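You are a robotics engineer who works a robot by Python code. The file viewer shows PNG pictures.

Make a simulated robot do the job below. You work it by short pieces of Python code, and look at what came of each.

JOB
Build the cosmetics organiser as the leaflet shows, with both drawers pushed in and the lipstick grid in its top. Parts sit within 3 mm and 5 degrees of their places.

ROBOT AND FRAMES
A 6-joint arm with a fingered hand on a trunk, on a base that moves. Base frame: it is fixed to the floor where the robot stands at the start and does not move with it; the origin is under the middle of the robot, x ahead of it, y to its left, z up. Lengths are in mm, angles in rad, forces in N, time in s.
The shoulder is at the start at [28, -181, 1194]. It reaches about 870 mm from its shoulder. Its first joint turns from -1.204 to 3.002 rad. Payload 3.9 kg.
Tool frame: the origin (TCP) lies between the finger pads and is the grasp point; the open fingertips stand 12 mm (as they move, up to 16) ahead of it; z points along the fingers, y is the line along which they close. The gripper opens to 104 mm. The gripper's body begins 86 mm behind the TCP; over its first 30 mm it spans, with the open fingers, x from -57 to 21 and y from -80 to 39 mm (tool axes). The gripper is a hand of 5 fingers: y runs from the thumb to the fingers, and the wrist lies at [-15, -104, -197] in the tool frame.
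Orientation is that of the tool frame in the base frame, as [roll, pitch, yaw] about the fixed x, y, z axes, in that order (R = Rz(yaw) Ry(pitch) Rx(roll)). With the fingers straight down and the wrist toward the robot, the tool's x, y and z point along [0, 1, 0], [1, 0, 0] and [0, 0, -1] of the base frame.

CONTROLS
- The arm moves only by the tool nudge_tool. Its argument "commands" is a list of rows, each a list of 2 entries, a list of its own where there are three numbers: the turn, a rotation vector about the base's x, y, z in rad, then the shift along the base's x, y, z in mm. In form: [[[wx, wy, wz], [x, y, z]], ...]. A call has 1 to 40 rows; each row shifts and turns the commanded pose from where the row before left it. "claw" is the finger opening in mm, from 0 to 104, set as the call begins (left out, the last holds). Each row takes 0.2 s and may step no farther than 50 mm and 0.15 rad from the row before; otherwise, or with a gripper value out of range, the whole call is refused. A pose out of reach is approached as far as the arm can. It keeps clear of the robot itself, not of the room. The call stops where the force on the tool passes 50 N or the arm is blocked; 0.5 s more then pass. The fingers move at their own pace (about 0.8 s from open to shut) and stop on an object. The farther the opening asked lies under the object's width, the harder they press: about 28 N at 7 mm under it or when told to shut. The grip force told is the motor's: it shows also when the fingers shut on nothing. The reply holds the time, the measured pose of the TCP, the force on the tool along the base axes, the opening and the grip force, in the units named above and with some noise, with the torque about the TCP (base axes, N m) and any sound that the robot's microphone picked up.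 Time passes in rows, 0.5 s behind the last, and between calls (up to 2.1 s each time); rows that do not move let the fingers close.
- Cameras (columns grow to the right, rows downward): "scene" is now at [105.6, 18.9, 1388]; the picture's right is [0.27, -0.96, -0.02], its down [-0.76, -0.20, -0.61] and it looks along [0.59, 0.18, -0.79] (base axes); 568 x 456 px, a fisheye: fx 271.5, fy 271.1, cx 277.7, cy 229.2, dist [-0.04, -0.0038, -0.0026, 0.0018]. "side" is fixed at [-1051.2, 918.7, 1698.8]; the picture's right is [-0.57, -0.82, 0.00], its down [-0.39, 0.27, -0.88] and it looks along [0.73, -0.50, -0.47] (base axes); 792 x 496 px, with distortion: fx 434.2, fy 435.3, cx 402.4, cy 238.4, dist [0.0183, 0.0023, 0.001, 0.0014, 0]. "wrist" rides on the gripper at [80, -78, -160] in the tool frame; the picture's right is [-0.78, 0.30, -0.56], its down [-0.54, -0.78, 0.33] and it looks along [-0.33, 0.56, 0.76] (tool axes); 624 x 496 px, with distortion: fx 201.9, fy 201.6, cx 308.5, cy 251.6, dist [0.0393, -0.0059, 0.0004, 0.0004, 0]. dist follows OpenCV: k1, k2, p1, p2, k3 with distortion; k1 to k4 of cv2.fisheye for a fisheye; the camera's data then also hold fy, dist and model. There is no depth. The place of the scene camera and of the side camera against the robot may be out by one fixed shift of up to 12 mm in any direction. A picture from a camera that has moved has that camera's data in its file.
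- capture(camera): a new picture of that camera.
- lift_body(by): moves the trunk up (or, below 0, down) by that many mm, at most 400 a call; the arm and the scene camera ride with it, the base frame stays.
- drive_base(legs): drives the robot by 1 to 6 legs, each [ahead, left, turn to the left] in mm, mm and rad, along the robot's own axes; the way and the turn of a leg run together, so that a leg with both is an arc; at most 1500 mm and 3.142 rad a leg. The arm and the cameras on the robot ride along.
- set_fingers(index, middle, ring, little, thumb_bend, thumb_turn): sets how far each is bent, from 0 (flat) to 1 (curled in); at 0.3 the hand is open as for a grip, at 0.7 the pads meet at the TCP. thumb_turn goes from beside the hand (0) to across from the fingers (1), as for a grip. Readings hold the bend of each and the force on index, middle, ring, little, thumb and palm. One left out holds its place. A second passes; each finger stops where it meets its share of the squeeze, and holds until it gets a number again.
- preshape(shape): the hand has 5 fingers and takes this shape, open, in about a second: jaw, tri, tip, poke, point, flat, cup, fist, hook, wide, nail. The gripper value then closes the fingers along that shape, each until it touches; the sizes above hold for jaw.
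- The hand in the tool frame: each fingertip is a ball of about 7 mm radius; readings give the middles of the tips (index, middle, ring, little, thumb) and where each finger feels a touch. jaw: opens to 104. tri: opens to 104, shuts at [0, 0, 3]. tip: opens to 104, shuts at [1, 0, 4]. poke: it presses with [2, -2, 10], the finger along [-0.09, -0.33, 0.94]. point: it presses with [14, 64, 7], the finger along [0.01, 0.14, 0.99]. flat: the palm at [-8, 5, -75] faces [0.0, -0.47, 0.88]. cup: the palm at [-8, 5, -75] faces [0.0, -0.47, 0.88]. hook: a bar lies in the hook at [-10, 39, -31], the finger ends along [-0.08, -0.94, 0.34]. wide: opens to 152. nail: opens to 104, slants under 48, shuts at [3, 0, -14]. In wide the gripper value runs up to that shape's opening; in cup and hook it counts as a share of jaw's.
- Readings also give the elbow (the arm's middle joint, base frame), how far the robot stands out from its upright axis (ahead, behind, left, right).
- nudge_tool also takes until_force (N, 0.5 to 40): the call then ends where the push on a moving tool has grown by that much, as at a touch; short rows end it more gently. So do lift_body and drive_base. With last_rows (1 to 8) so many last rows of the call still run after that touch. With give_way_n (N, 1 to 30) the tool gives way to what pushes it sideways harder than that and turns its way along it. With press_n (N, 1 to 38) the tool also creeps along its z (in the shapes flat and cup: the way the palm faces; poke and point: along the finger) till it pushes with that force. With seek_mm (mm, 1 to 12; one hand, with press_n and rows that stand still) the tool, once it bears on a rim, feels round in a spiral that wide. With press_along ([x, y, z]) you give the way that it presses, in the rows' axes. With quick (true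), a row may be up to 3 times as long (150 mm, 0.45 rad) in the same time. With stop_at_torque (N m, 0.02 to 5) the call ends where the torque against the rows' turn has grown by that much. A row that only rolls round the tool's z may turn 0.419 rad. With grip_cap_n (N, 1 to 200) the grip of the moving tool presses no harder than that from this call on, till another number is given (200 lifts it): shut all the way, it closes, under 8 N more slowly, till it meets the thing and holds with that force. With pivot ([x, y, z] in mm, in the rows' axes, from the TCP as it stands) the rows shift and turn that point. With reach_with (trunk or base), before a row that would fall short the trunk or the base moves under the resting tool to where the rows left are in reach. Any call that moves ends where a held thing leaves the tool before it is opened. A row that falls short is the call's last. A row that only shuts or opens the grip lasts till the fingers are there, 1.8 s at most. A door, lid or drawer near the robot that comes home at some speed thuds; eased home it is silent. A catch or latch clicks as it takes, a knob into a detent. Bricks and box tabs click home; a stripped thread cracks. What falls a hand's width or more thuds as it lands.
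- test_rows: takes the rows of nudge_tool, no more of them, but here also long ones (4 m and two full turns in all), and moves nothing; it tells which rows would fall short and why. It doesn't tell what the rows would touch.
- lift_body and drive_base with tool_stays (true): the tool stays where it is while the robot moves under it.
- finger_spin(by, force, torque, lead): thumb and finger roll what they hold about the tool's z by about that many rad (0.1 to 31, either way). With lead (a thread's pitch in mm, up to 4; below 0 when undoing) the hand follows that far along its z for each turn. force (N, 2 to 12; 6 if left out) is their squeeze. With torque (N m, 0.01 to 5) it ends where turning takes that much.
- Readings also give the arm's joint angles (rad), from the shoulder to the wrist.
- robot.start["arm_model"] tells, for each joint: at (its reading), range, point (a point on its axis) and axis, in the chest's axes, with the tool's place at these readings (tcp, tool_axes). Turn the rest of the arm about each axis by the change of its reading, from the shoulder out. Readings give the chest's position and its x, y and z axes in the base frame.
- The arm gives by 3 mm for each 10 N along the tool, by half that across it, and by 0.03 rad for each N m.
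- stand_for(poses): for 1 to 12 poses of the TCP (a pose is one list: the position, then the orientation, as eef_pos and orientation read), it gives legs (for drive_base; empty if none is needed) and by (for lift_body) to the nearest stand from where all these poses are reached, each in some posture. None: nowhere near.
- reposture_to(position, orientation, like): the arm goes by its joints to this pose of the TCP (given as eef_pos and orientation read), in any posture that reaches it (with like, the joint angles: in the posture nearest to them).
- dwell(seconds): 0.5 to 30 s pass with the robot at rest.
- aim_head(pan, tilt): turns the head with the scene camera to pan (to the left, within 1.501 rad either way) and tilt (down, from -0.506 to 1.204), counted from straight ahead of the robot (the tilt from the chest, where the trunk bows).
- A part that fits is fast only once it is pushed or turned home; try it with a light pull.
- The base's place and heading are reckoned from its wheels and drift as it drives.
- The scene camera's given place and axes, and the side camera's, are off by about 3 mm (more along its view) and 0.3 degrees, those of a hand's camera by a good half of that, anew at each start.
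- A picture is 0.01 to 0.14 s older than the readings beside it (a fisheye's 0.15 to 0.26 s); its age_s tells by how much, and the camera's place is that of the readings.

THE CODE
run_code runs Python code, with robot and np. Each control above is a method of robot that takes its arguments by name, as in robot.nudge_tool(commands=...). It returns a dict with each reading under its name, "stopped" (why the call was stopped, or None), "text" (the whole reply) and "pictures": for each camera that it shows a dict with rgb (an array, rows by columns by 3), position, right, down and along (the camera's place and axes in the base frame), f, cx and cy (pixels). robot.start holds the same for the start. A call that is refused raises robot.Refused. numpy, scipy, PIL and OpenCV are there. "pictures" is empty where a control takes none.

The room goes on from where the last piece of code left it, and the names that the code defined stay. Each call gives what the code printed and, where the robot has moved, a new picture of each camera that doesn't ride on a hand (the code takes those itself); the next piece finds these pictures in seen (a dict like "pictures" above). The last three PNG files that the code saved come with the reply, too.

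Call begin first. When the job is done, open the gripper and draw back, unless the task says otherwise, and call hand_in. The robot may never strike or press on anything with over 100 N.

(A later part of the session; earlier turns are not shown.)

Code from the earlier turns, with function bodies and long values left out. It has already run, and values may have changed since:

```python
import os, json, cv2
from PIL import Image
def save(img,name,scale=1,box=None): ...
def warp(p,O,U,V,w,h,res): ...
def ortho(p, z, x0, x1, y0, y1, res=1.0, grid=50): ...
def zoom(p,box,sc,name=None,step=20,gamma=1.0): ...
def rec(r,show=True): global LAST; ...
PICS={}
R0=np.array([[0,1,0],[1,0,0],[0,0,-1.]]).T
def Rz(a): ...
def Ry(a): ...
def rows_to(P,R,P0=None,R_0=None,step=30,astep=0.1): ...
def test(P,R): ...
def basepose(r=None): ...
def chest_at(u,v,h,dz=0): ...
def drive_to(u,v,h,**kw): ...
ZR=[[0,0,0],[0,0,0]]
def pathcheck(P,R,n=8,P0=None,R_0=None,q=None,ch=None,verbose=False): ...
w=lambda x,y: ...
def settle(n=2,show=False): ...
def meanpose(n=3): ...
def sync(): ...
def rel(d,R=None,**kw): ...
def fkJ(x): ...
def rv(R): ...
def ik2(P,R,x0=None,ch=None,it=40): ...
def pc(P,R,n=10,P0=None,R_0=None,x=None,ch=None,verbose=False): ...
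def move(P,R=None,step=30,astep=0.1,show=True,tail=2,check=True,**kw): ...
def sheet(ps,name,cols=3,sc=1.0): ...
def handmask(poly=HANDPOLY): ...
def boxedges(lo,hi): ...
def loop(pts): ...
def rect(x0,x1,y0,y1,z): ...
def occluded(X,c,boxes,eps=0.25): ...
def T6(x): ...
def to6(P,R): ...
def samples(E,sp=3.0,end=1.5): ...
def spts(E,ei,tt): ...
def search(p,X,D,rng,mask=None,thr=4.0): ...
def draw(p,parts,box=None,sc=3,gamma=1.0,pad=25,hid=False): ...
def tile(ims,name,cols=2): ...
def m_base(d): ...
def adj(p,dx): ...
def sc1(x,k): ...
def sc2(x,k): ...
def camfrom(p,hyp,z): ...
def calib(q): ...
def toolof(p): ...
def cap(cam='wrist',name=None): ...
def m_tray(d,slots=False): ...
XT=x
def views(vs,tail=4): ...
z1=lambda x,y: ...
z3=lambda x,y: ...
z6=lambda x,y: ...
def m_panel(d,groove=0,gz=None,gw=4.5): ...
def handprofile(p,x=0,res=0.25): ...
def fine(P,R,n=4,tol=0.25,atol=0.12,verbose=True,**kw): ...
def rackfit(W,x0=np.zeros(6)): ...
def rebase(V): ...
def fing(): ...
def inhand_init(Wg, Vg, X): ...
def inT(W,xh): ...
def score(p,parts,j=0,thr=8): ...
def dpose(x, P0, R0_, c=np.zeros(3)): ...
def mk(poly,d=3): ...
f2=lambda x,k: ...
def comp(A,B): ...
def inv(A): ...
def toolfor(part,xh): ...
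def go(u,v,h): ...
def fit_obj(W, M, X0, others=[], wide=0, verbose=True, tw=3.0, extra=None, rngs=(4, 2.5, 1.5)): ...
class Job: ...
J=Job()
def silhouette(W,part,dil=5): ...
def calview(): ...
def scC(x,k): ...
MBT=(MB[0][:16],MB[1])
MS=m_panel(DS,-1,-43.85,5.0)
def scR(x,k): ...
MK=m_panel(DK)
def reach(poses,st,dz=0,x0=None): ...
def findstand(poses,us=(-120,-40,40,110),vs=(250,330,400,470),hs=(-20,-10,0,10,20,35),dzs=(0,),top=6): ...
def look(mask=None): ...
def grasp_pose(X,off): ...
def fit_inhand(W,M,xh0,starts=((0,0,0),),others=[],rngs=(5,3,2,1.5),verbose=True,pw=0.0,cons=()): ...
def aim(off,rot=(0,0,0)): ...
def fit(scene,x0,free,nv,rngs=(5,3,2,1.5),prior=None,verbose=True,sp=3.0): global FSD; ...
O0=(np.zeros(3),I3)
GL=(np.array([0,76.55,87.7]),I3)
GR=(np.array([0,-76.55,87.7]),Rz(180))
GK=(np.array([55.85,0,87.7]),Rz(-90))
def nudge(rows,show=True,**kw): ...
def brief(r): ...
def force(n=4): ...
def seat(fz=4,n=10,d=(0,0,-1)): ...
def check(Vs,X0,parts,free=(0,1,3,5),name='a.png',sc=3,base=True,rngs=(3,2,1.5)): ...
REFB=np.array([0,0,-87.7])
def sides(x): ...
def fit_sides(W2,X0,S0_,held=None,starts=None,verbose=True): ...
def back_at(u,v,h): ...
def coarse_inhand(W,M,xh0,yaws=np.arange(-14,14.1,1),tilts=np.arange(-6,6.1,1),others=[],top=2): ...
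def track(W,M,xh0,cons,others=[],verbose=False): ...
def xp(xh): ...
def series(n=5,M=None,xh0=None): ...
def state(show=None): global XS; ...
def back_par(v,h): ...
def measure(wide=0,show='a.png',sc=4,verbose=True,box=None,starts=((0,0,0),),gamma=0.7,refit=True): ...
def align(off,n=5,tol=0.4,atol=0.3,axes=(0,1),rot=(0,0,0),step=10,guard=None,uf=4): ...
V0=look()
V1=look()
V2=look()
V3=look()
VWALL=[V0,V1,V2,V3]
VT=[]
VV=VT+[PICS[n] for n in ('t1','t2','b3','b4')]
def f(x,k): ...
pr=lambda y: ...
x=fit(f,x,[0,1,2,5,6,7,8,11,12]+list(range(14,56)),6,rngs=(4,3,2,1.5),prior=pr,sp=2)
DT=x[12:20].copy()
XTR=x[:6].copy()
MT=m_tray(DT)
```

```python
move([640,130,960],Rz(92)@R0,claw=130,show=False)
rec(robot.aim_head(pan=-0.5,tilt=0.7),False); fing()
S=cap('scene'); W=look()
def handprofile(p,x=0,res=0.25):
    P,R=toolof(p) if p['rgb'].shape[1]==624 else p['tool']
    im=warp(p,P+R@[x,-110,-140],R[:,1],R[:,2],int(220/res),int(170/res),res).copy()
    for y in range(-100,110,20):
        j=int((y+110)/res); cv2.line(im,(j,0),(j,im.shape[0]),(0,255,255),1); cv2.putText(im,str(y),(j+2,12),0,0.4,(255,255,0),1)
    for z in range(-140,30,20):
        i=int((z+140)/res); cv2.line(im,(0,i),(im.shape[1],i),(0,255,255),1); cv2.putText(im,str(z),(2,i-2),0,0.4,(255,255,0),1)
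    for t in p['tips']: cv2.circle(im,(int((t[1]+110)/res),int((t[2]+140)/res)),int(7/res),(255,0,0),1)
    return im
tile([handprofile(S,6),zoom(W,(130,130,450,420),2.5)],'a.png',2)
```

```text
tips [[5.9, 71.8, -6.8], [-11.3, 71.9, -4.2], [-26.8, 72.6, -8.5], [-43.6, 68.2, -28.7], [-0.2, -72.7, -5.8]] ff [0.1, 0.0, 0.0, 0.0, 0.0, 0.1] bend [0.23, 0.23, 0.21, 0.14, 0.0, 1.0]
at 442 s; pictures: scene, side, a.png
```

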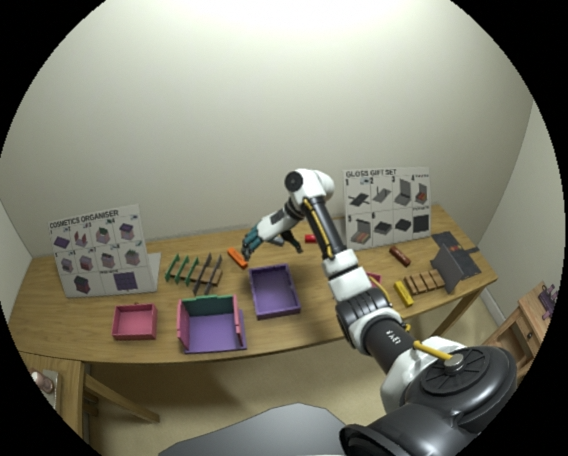

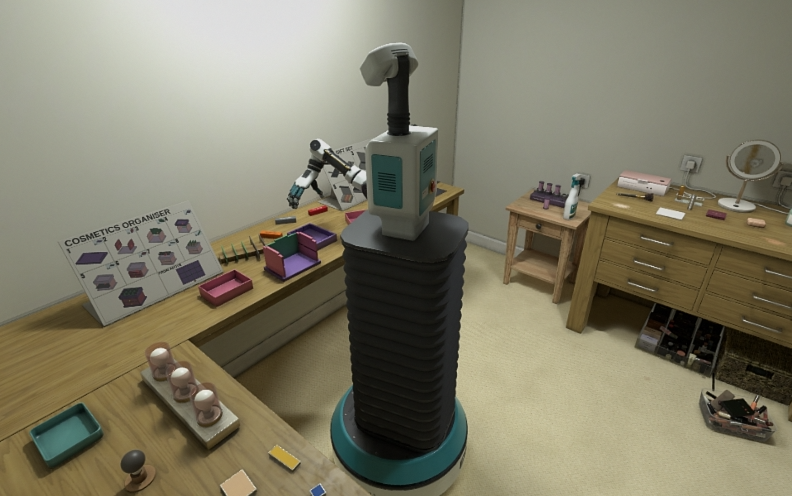

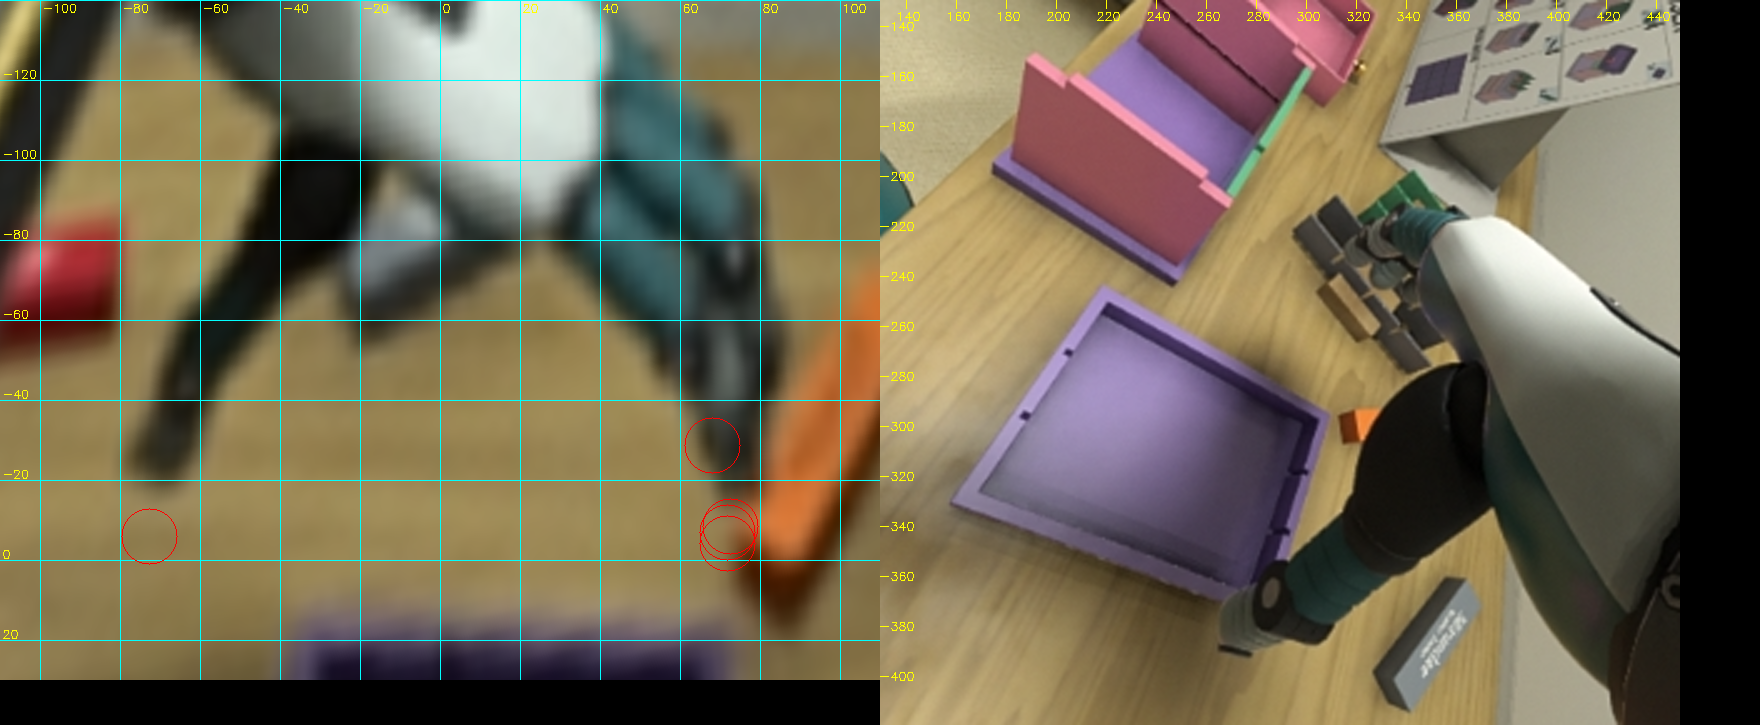

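```python
POLYW=np.array([(262,392),(264,368),(276,358),(290,350),(312,332),(320,305),(335,283),(358,272),(345,258),(322,250),(312,232),(322,212),(345,207),(382,212),(500,295),(624,320),(624,496),(465,496),(420,420),(418,402),(385,375),(372,338),(350,358),(312,385),(295,392),(280,396)])
HMW=mk(POLYW,5)
nudge([ZR]*2,claw=152,show=False)
W=look(HMW); XTR=fit_obj(W,MT,np.r_[639,131,815,0,0,93],wide=20,tw=8)
def tray_grasp(X,h):
    P,R=T6(np.r_[X[:3],0,0,X[5]]); return P+R@np.array([0,4,h]),R@R0
move(*tray_grasp(XTR,25),show=False)
W=look(HMW); XTR=fit_obj(W,MT,XTR,tw=8)
move(*tray_grasp(XTR,5),show=False,tail=0)
move(*tray_grasp(XTR,-14.5),step=3,until_force=3); fing()
W=look(HMW); XTR=fit_obj(W,MT,XTR,tw=8); xh0=to6(*comp(inv(toolof(W)),T6(XTR))); print(xh0)
Image.fromarray(draw(W,[(*MT,*T6(XTR))],sc=3,gamma=.7)).save('a.png')
```

```text
n 518 med 0.13 per [(518, 0.13)]
obj [640.1  130.1  814.37   0.    -0.    93.  ] sd [0.1  0.1  0.27 0.07 0.07 0.08]
n 235 med 0.14 per [(235, 0.14)]
obj [640.92 131.93 813.68  -0.     0.02  92.74] sd [0.45 0.13 0.22 0.07 0.07 0.13]
t 447.7 P [638.  132.2 801.7] rpy [ 0.3 -0.2 93. ] F [-0.8  0.4 -0.5] M [-0.01 -0.03  0.  ] gap 151.7 gf 0.1 stop 
tips [[6.1, 82.7, -14.2], [-11.0, 82.9, -13.5], [-27.9, 83.9, -17.6], [-45.4, 78.3, -38.3], [-0.6, -83.3, -14.4]] ff [0.0, 0.1, 0.1, 0.1, 0.0, 0.0] bend [0.14, 0.16, 0.13, 0.0, 0.0, 1.0]
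n 178 med 0.17 per [(178, 0.17)]
obj [641.1  132.9  812.34  -0.01   0.01  92.76] sd [0.28 0.14 0.21 0.07 0.07 0.14]
[ -4.14   0.98 -13.18 179.61  -0.23  90.27]
at 448 s; pictures: scene, side, a.png
```

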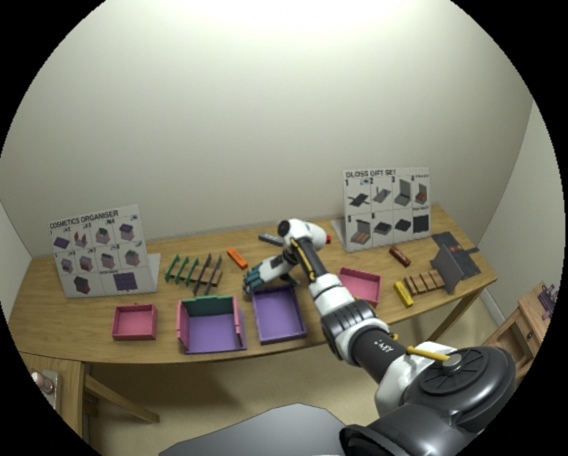

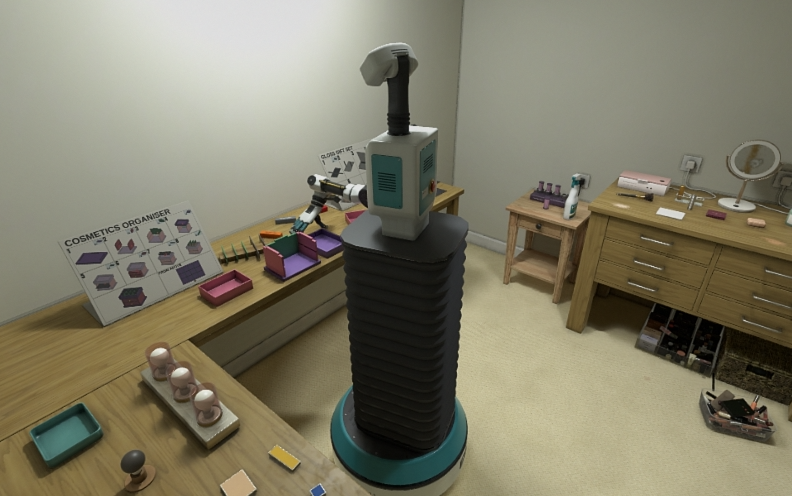

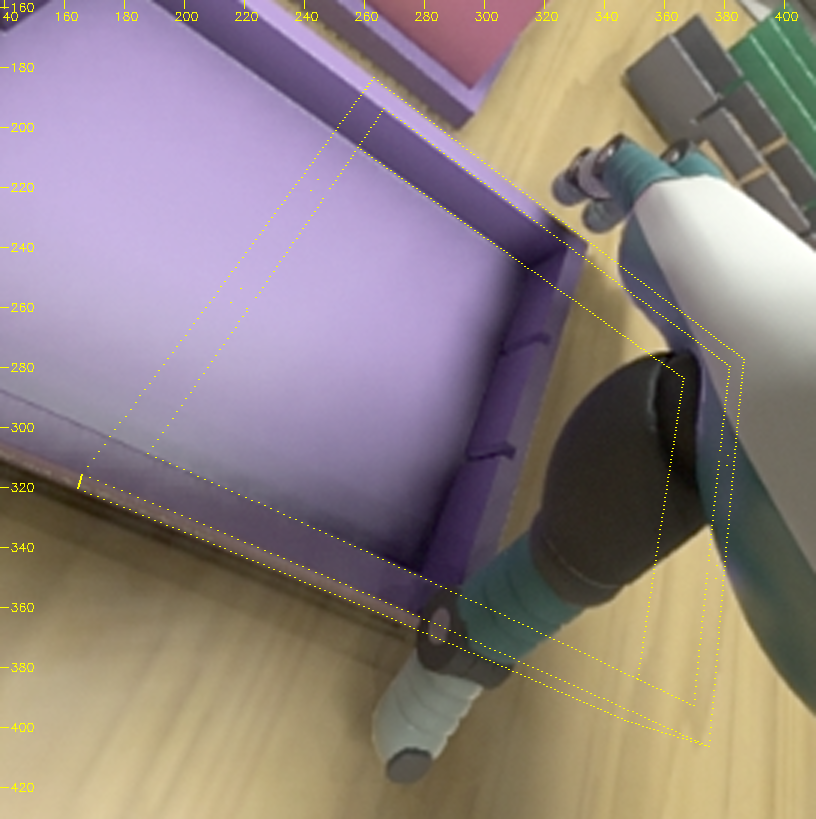

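```python
rel([0,0,120],step=10,until_force=4)
W=look(HMW); S=cap('scene')
XTR=fit_obj(W,MT,np.r_[552,128,813,0,0,93],wide=24,tw=8)
tile([draw(W,[(*MT,*T6(XTR))],sc=2.5,gamma=.7,pad=60),ortho(S,783,420,950,-150,500,res=0.8)],'a.png')
```

```text
t 453.1 P [638.8 129.8 919.9] rpy [ 0.3 -0.  92.8] F [ 0.1 -0.2  1. ] M [-0.02 -0.02 -0.01] gap 151.7 gf 0.0 stop 
n 597 med 0.15 per [(597, 0.15)]
obj [555.94 130.36 813.49   0.01  -0.02  92.82] sd [0.08 0.07 0.17 0.07 0.07 0.06]
at 453 s; pictures: scene, side, a.png
```

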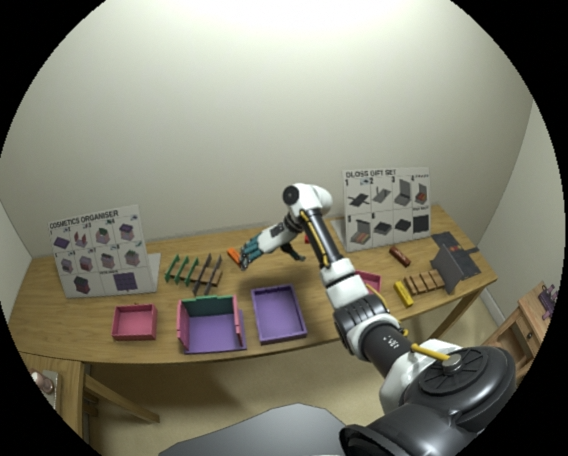

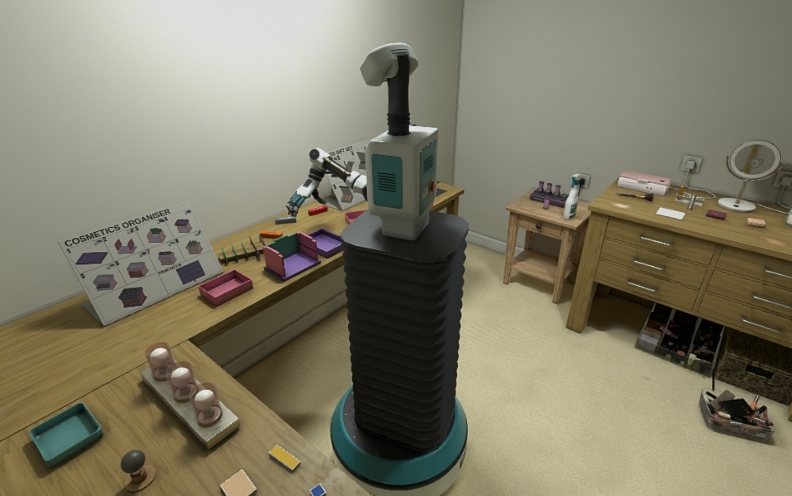

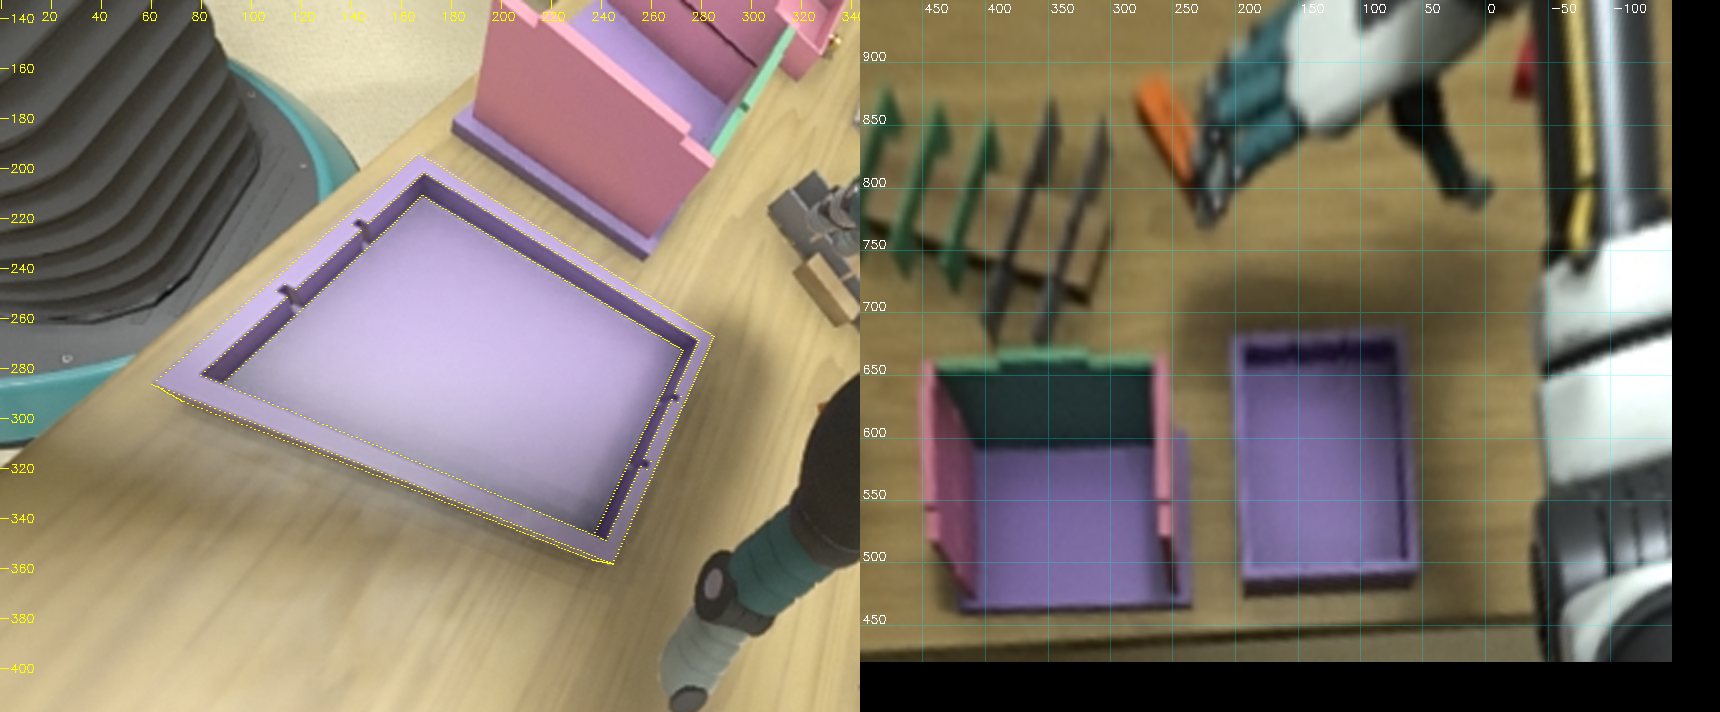

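```python
POLYW=np.array([(260,405),(262,385),(276,372),(280,356),(292,350),(312,332),(320,305),(335,283),(358,272),(345,258),(340,237),(328,234),(320,218),(328,203),(345,200),(382,205),(500,295),(624,320),(624,496),(465,496),(420,420),(418,402),(385,375),(372,338),(350,358),(312,385),(295,395),(284,420),(268,422)])
HMW=mk(POLYW,5)
print(pc(*tray_grasp(XTR,-14.5)))
move(*tray_grasp(XTR,100),claw=147,show=False,tail=0); move(*tray_grasp(XTR,25),step=10,show=False,until_force=4)
W=look(HMW); XTR=fit_obj(W,MT,XTR,tw=8); sc=score(W,[(*MT,*T6(XTR))]); print(sc)
if sc>200:
    move(*tray_grasp(XTR,5),show=False,tail=0)
    move(*tray_grasp(XTR,-14.5),step=3,until_force=3); fing()
    W=look(HMW); XTR=fit_obj(W,MT,XTR,tw=8); xh0=to6(*comp(inv(toolof(W)),T6(XTR))); print(xh0,score(W,[(*MT,*T6(XTR))]))
Image.fromarray(draw(W,[(*MT,*T6(XTR))],sc=3.5,gamma=.7,pad=45)).save('a.png')
```

```text
{'err': 0.0, 'mar': 0.26, 'sv': 100.12, 'ez': 1000.92, 'x': array([ 0.26,  0.33,  1.51,  0.94, -1.56, -1.23]), 'elbow': array([ 260.,  -17., 1001.])}
n 375 med 0.19 per [(375, 0.19)]
obj [555.21 129.95 813.54  -0.     0.05  92.72] sd [0.12 0.09 0.17 0.07 0.07 0.08]
268.91231739715295
t 460.6 P [553.6 130.1 801. ] rpy [ 0.   0.3 92.3] F [0.3 0.4 0. ] M [-0.03 -0.03  0.01] gap 147.6 gf 0.0 stop 
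tips [[5.3, 79.4, -12.4], [-11.1, 81.2, -10.8], [-28.5, 80.6, -15.0], [-44.3, 76.3, -35.8], [-0.3, -81.1, -13.5]] ff [0.0, 0.1, 0.1, 0.0, 0.1, 0.1] bend [0.16, 0.17, 0.15, 0.01, 0.0, 1.0]
n 358 med 0.2 per [(358, 0.2)]
obj [555.24 129.58 812.55   0.02   0.05  92.78] sd [0.09 0.06 0.13 0.06 0.07 0.06]
[  -4.02   -0.46  -13.51 -179.99    0.42   89.57] 242.41255803117357
at 461 s; pictures: scene, side, a.png
```

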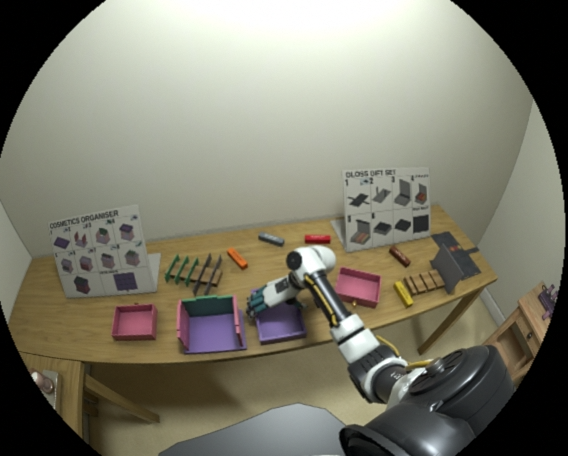

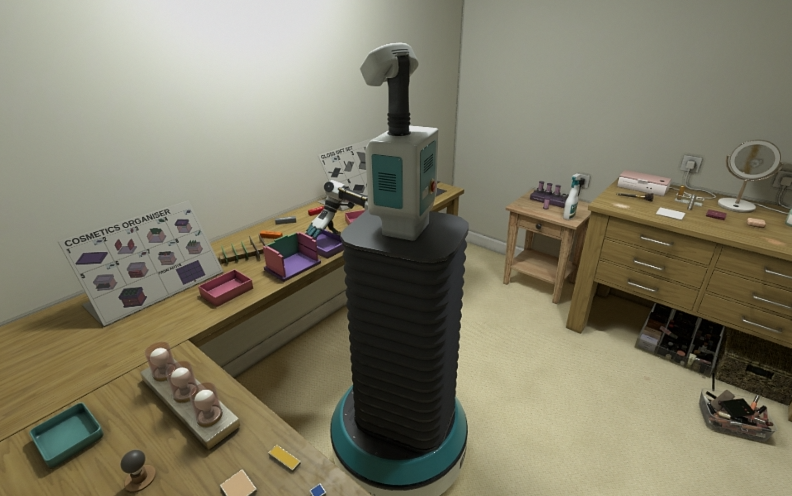

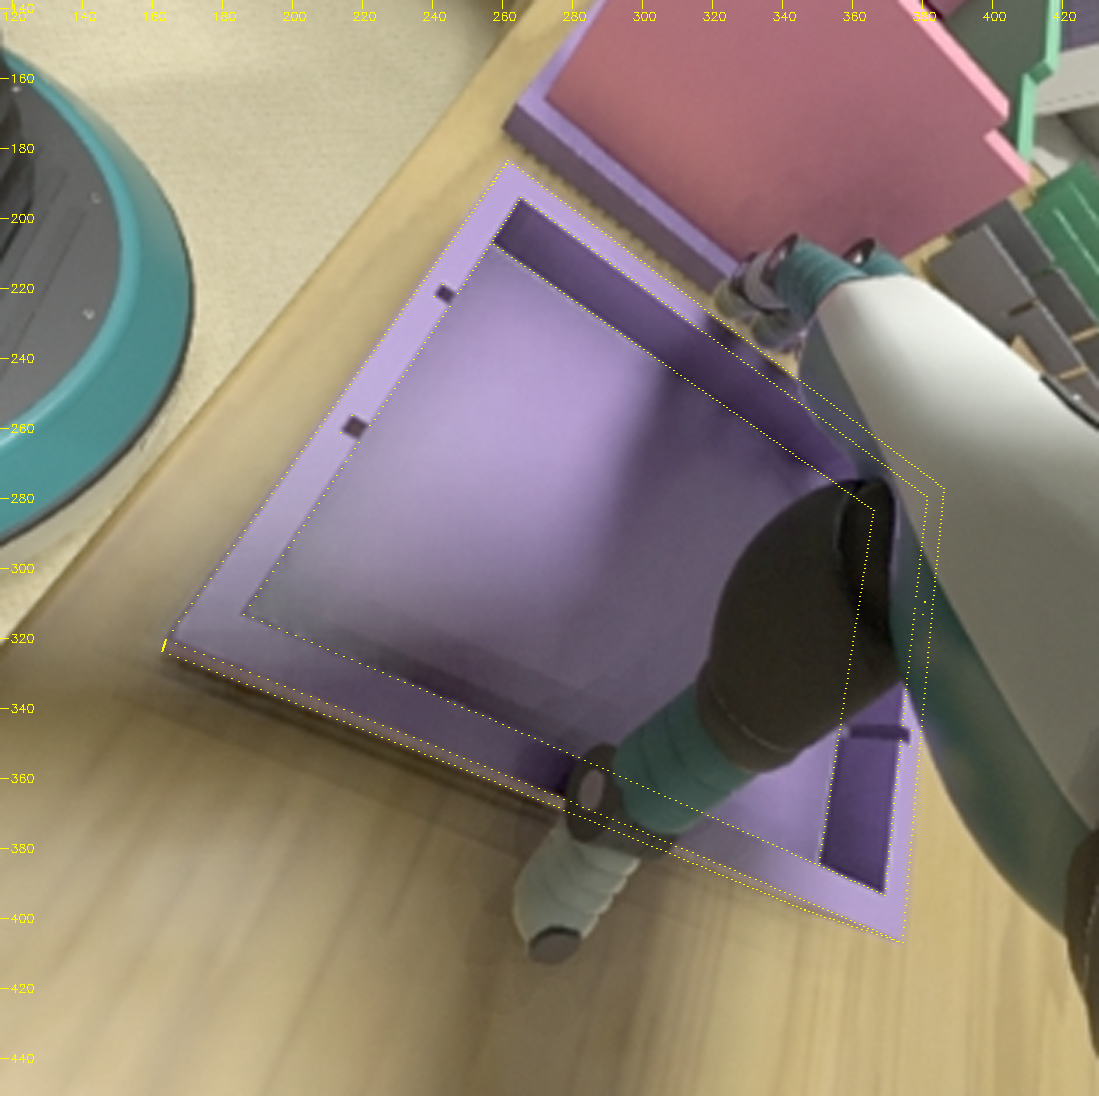

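```python
rel([0,0,-1],show=False,tail=0)
nudge([ZR]*6,claw=118); fing(); print(LAST.get('touch'))
W=look(HMW); xa=fit_inhand(W,MT,xh0,rngs=(4,2,1.5)); print(xa)
rel([0,0,10],step=2,until_force=10); fing(); print(LAST.get('touch'),force())
for i in range(3):
    W=look(HMW); xa=fit_inhand(W,MT,xa,starts=((0,0,0),(0,3,0),(0,-3,0)),rngs=(4,2,1.5),verbose=False); print(xa,score(W,[(*MT,*inT(W,xa))])); settle(3)
Image.fromarray(draw(W,[(*MT,*inT(W,xa))],sc=3.5,gamma=.7,pad=45)).save('a.png')
```

```text
t 463.1 P [550.  129.4 800.7] rpy [-0.1  0.3 92.2] F [ 0.1 -2.   2.9] M [ 0.07  0.04 -0.03] gap 131.0 gf 12.4 stop 
tips [[5.7, 73.8, -5.8], [-10.7, 73.8, -4.3], [-28.4, 73.0, -8.1], [-43.0, 65.5, -24.4], [-0.2, -74.3, -6.7]] ff [6.9, 2.6, 1.5, 0.1, 12.6, 0.0] bend [0.21, 0.23, 0.21, 0.2, 0.0, 1.0]
[[7.2, 66.6, -15.4], [-11.3, 67.4, -4.3], [-27.6, 67.0, -12.1], None, [-1.0, -64.9, -14.9]]
n 365 med 0.2 per [(365, 0.2)]
score 260 change [-1.27  0.64 -0.14  0.39  0.15  0.07] sd [0.08 0.05 0.15 0.14 0.14 0.05] cons err []
[  -5.33    0.26  -13.64 -179.84    0.03   89.64]
t 465.1 P [553.  130.3 808.7] rpy [ 0.1  0.4 92.4] F [ 0.6 -0.2 -3.6] M [-0.    0.03 -0.02] gap 130.0 gf 27.9 stop 
tips [[6.1, 70.9, -4.9], [-11.6, 70.8, -4.1], [-27.1, 71.6, -6.0], [-43.0, 65.5, -24.4], [-0.6, -74.1, -5.7]] ff [15.1, 7.0, 5.0, 0.1, 24.8, 0.0] bend [0.23, 0.24, 0.22, 0.2, 0.0, 1.0]
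[[6.8, 65.7, -12.7], [-11.1, 66.2, -3.1], [-26.7, 66.2, -10.6], None, [-1.0, -66.0, -12.1]] [ 0.38 -0.11 -4.3 ]
[  -5.13   -0.64  -11.94 -179.35    0.1    89.72] 297.3423430896073
[  -5.44   -0.63  -11.85 -179.48    0.17   89.32] 294.87542533335795
[  -4.91   -0.77  -11.89 -179.36    0.04   89.81] 298.27115741717085
at 468 s; pictures: scene, side, a.png
```

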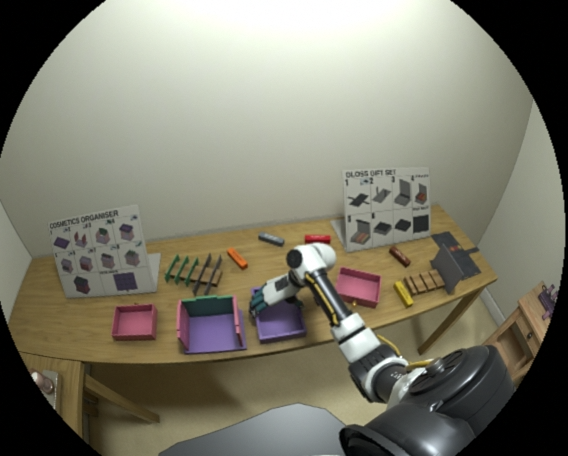

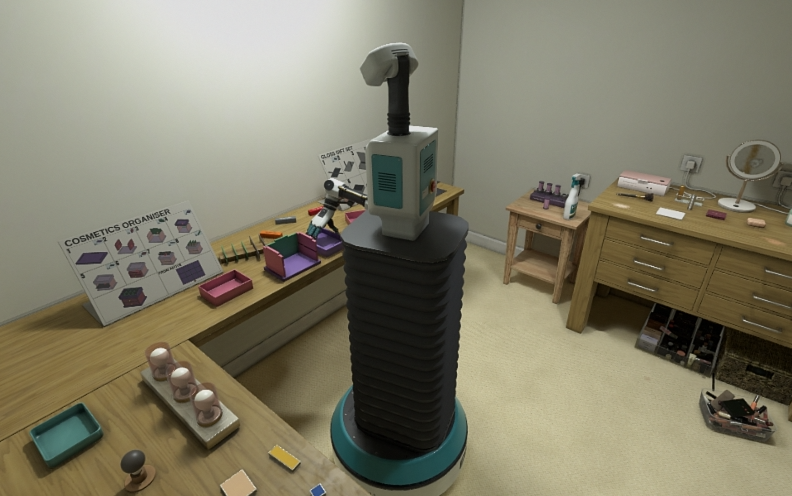

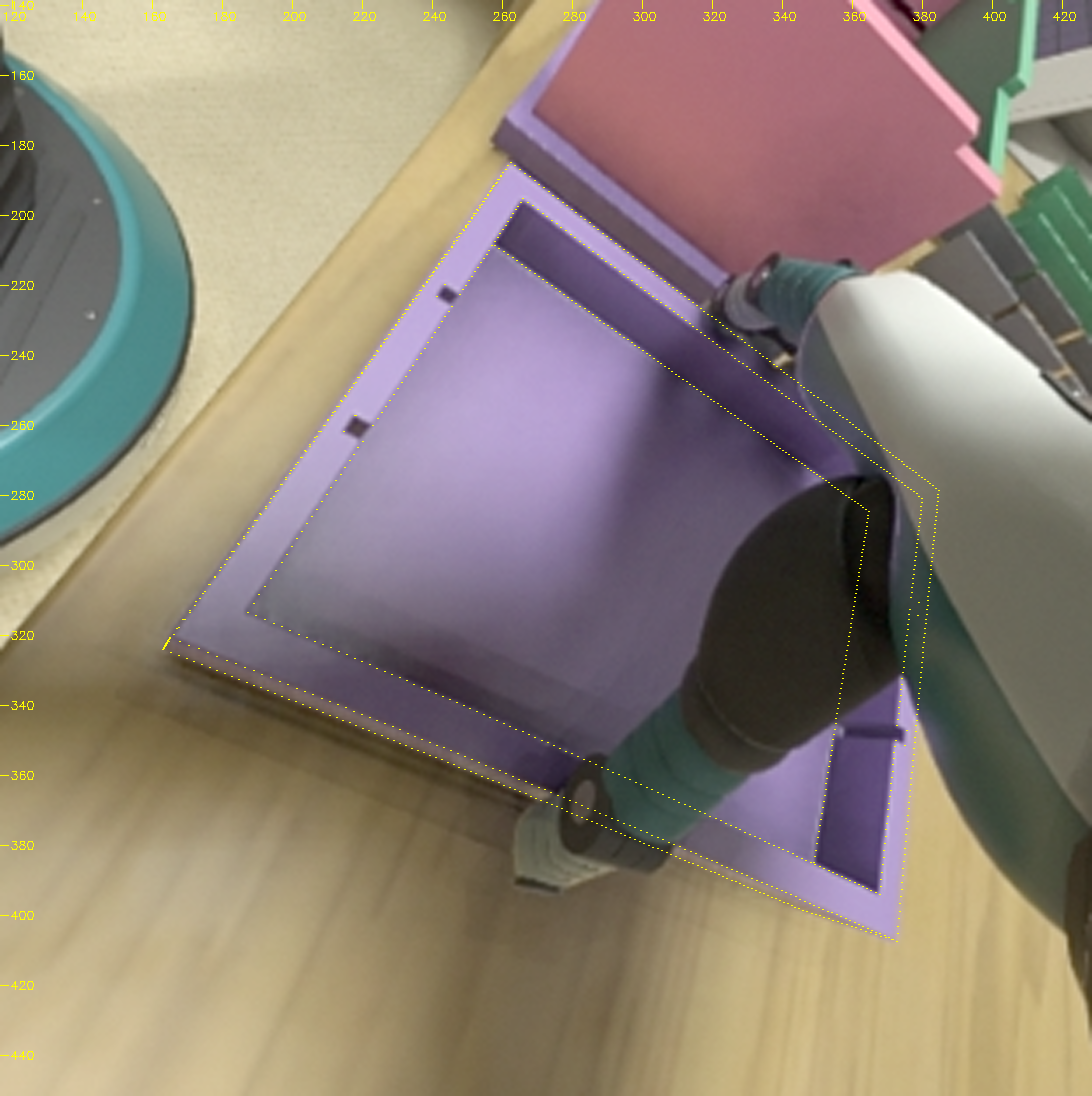

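```python
def watch(M=None):
    W=look(HMW); J.xh=fit_inhand(W,MT,J.xh,starts=((0,0,0),),rngs=(4,2,1.5),verbose=False); print(LAST['clock'],J.xh,round(score(W,[(*MT,*inT(W,J.xh))])),LAST['grasp_force']); return W
J.xh=xa
rel([0,-15,30],step=8,show=False); watch()
rel([0,-15,140],step=15,show=False); watch()
P=np.array([600,80,990]); print(pc(P,Rz(5)@R0)); move(P,Rz(5)@R0,astep=0.07,show=False); watch()
go(-50,420,15); watch()
rec(robot.aim_head(pan=-0.4,tilt=0.85),False)
move([500,180,985],Rz(1.5)@R0,step=15,show=False); W=watch()
save(W['rgb'],'a.png',2.2)
```

```text
469.6 [  -4.35   -0.79  -11.97 -179.39    0.03   90.02] 272 27.5
472.1 [  -4.74   -1.12  -11.6  -179.53    0.18   89.76] 252 28.3
{'err': 0.04, 'mar': 0.32, 'sv': 74.14, 'ez': 997.61, 'x': array([ 0.27,  0.28,  2.05,  0.11, -1.68,  0.33]), 'elbow': array([257.,  -2., 998.])}
477.0 [  -4.63   -1.37  -11.01 -179.71   -0.09   89.66] 259 27.8
t 479.9 P [487.8 229.6 988.2] rpy [ 0.1 -0.3 -0.6] F [-0.1 -0.3 -4.3] M [0.02 0.03 0.02] gap 126.9 gf 28.2 stop 
base [-50.  418.3  14.5]
480.4 [  -4.3    -1.46  -11.02 -179.34   -0.13   90.03] 275 27.9
483.0 [  -4.29   -1.04  -11.05 -179.19   -0.19   90.06] 273 28.0
at 483 s; pictures: scene, side, a.png
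```

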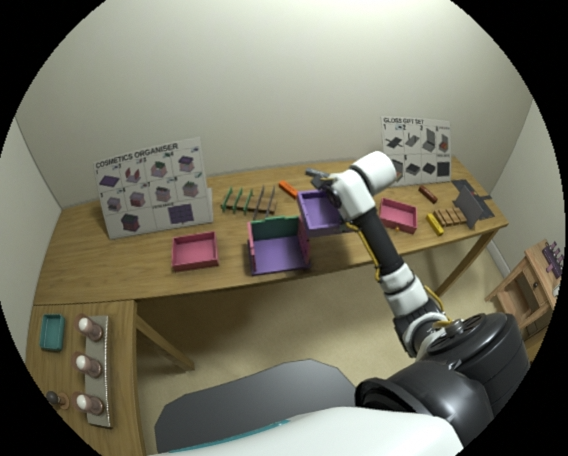

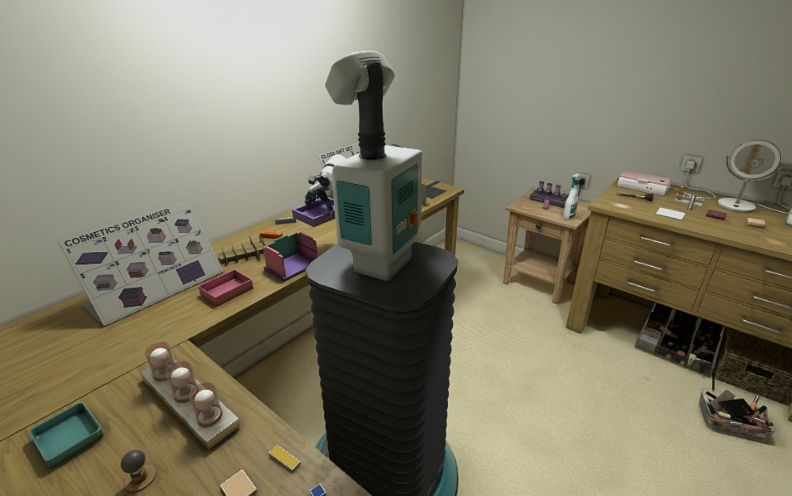

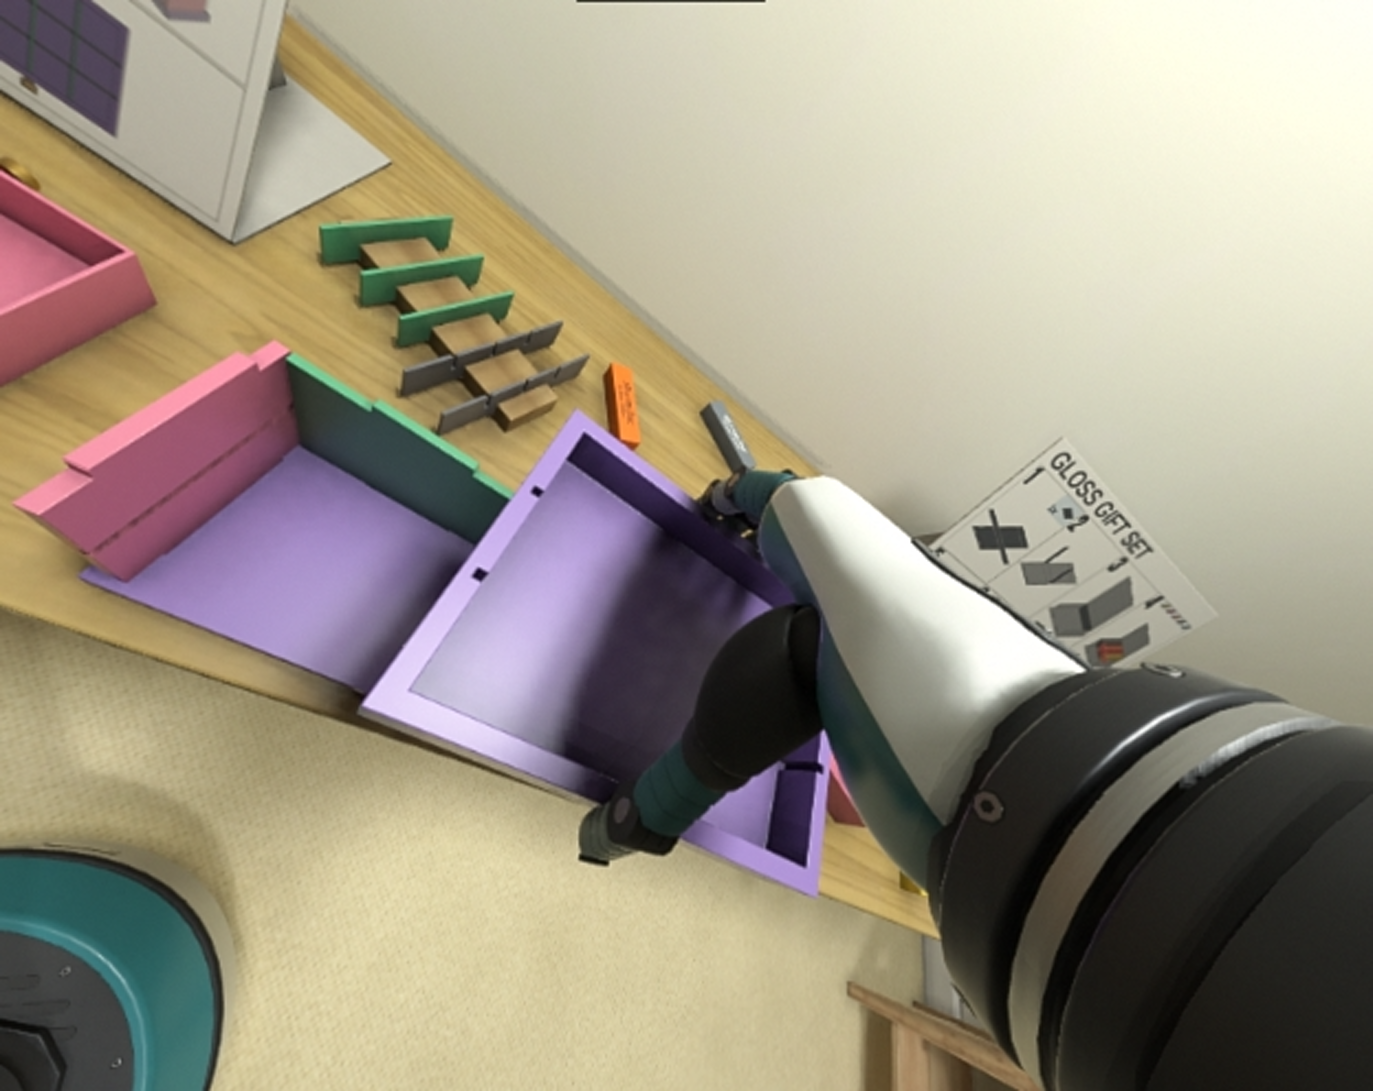

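```python
def tview():
    W=watch(); W['mask']=HMW|silhouette(W,(*MT,*inT(W,J.xh)),7); return W
VW=[tview()]
for P in ([560,140,950],[665,250,945],[665,330,945]):
    move(P,Rz(1.5)@R0,step=25,show=False); VW.append(tview())
X0=fit_obj(VW[2],[(MBT,O0),(MS,GL),(MS,GR),(MK,GK)],np.r_[515,322,796,0,0,1.3],wide=16,tw=8)
x=check(VW,X0,[(MS,GL,REFB),(MS,GR,REFB),(MK,GK,REFB)],free=(0,1,5),sc=3); print(x[24:].reshape(-1,6)); XW=x
```

```text
483.0 [  -4.29   -1.03  -11.07 -179.15   -0.25   90.05] 277 28.0
484.4 [  -4.35   -1.14  -10.93 -179.23    0.03   89.89] 270 28.1
486.4 [  -4.46   -1.2   -10.67 -179.41    0.19   89.94] 291 28.3
487.8 [  -4.54   -1.2   -10.62 -179.4     0.15   89.91] 293 28.1
n 578 med 0.26 per [(123, 0.26), (95, 0.41), (166, 0.25), (194, 0.19)]
obj [520.44 322.92 797.46   0.01   0.15   1.34] sd [0.07 0.09 0.25 0.06 0.05 0.04]
n 1937 med 0.15 per [(96, 0.05), (234, 0.1), (137, 0.1), (130, 0.23), (25, 0.36), (161, 0.17), (163, 0.1), (124, 0.24), (92, 0.24), (163, 0.19), (194, 0.17), (152, 0.22), (64, 0.22), (97, 0.1)]
X [519.15 322.54 797.7    0.07   0.13   1.29]
[[-0.32  0.58  0.    0.    0.    0.02]
 [-0.31 -0.05  0.    0.    0.    0.12]
 [-0.06 -0.09  0.    0.    0.    0.09]]
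[[ 0.05 -0.7   1.76 -0.09 -0.07 -0.08]
 [-0.51 -0.41  0.36 -0.13 -0.05  0.01]
 [-0.04  1.21 -1.32 -0.05 -0.05 -0.  ]
 [ 0.51 -0.12 -0.8   0.17 -0.06  0.07]]
at 488 s; pictures: scene, side, a.png
```

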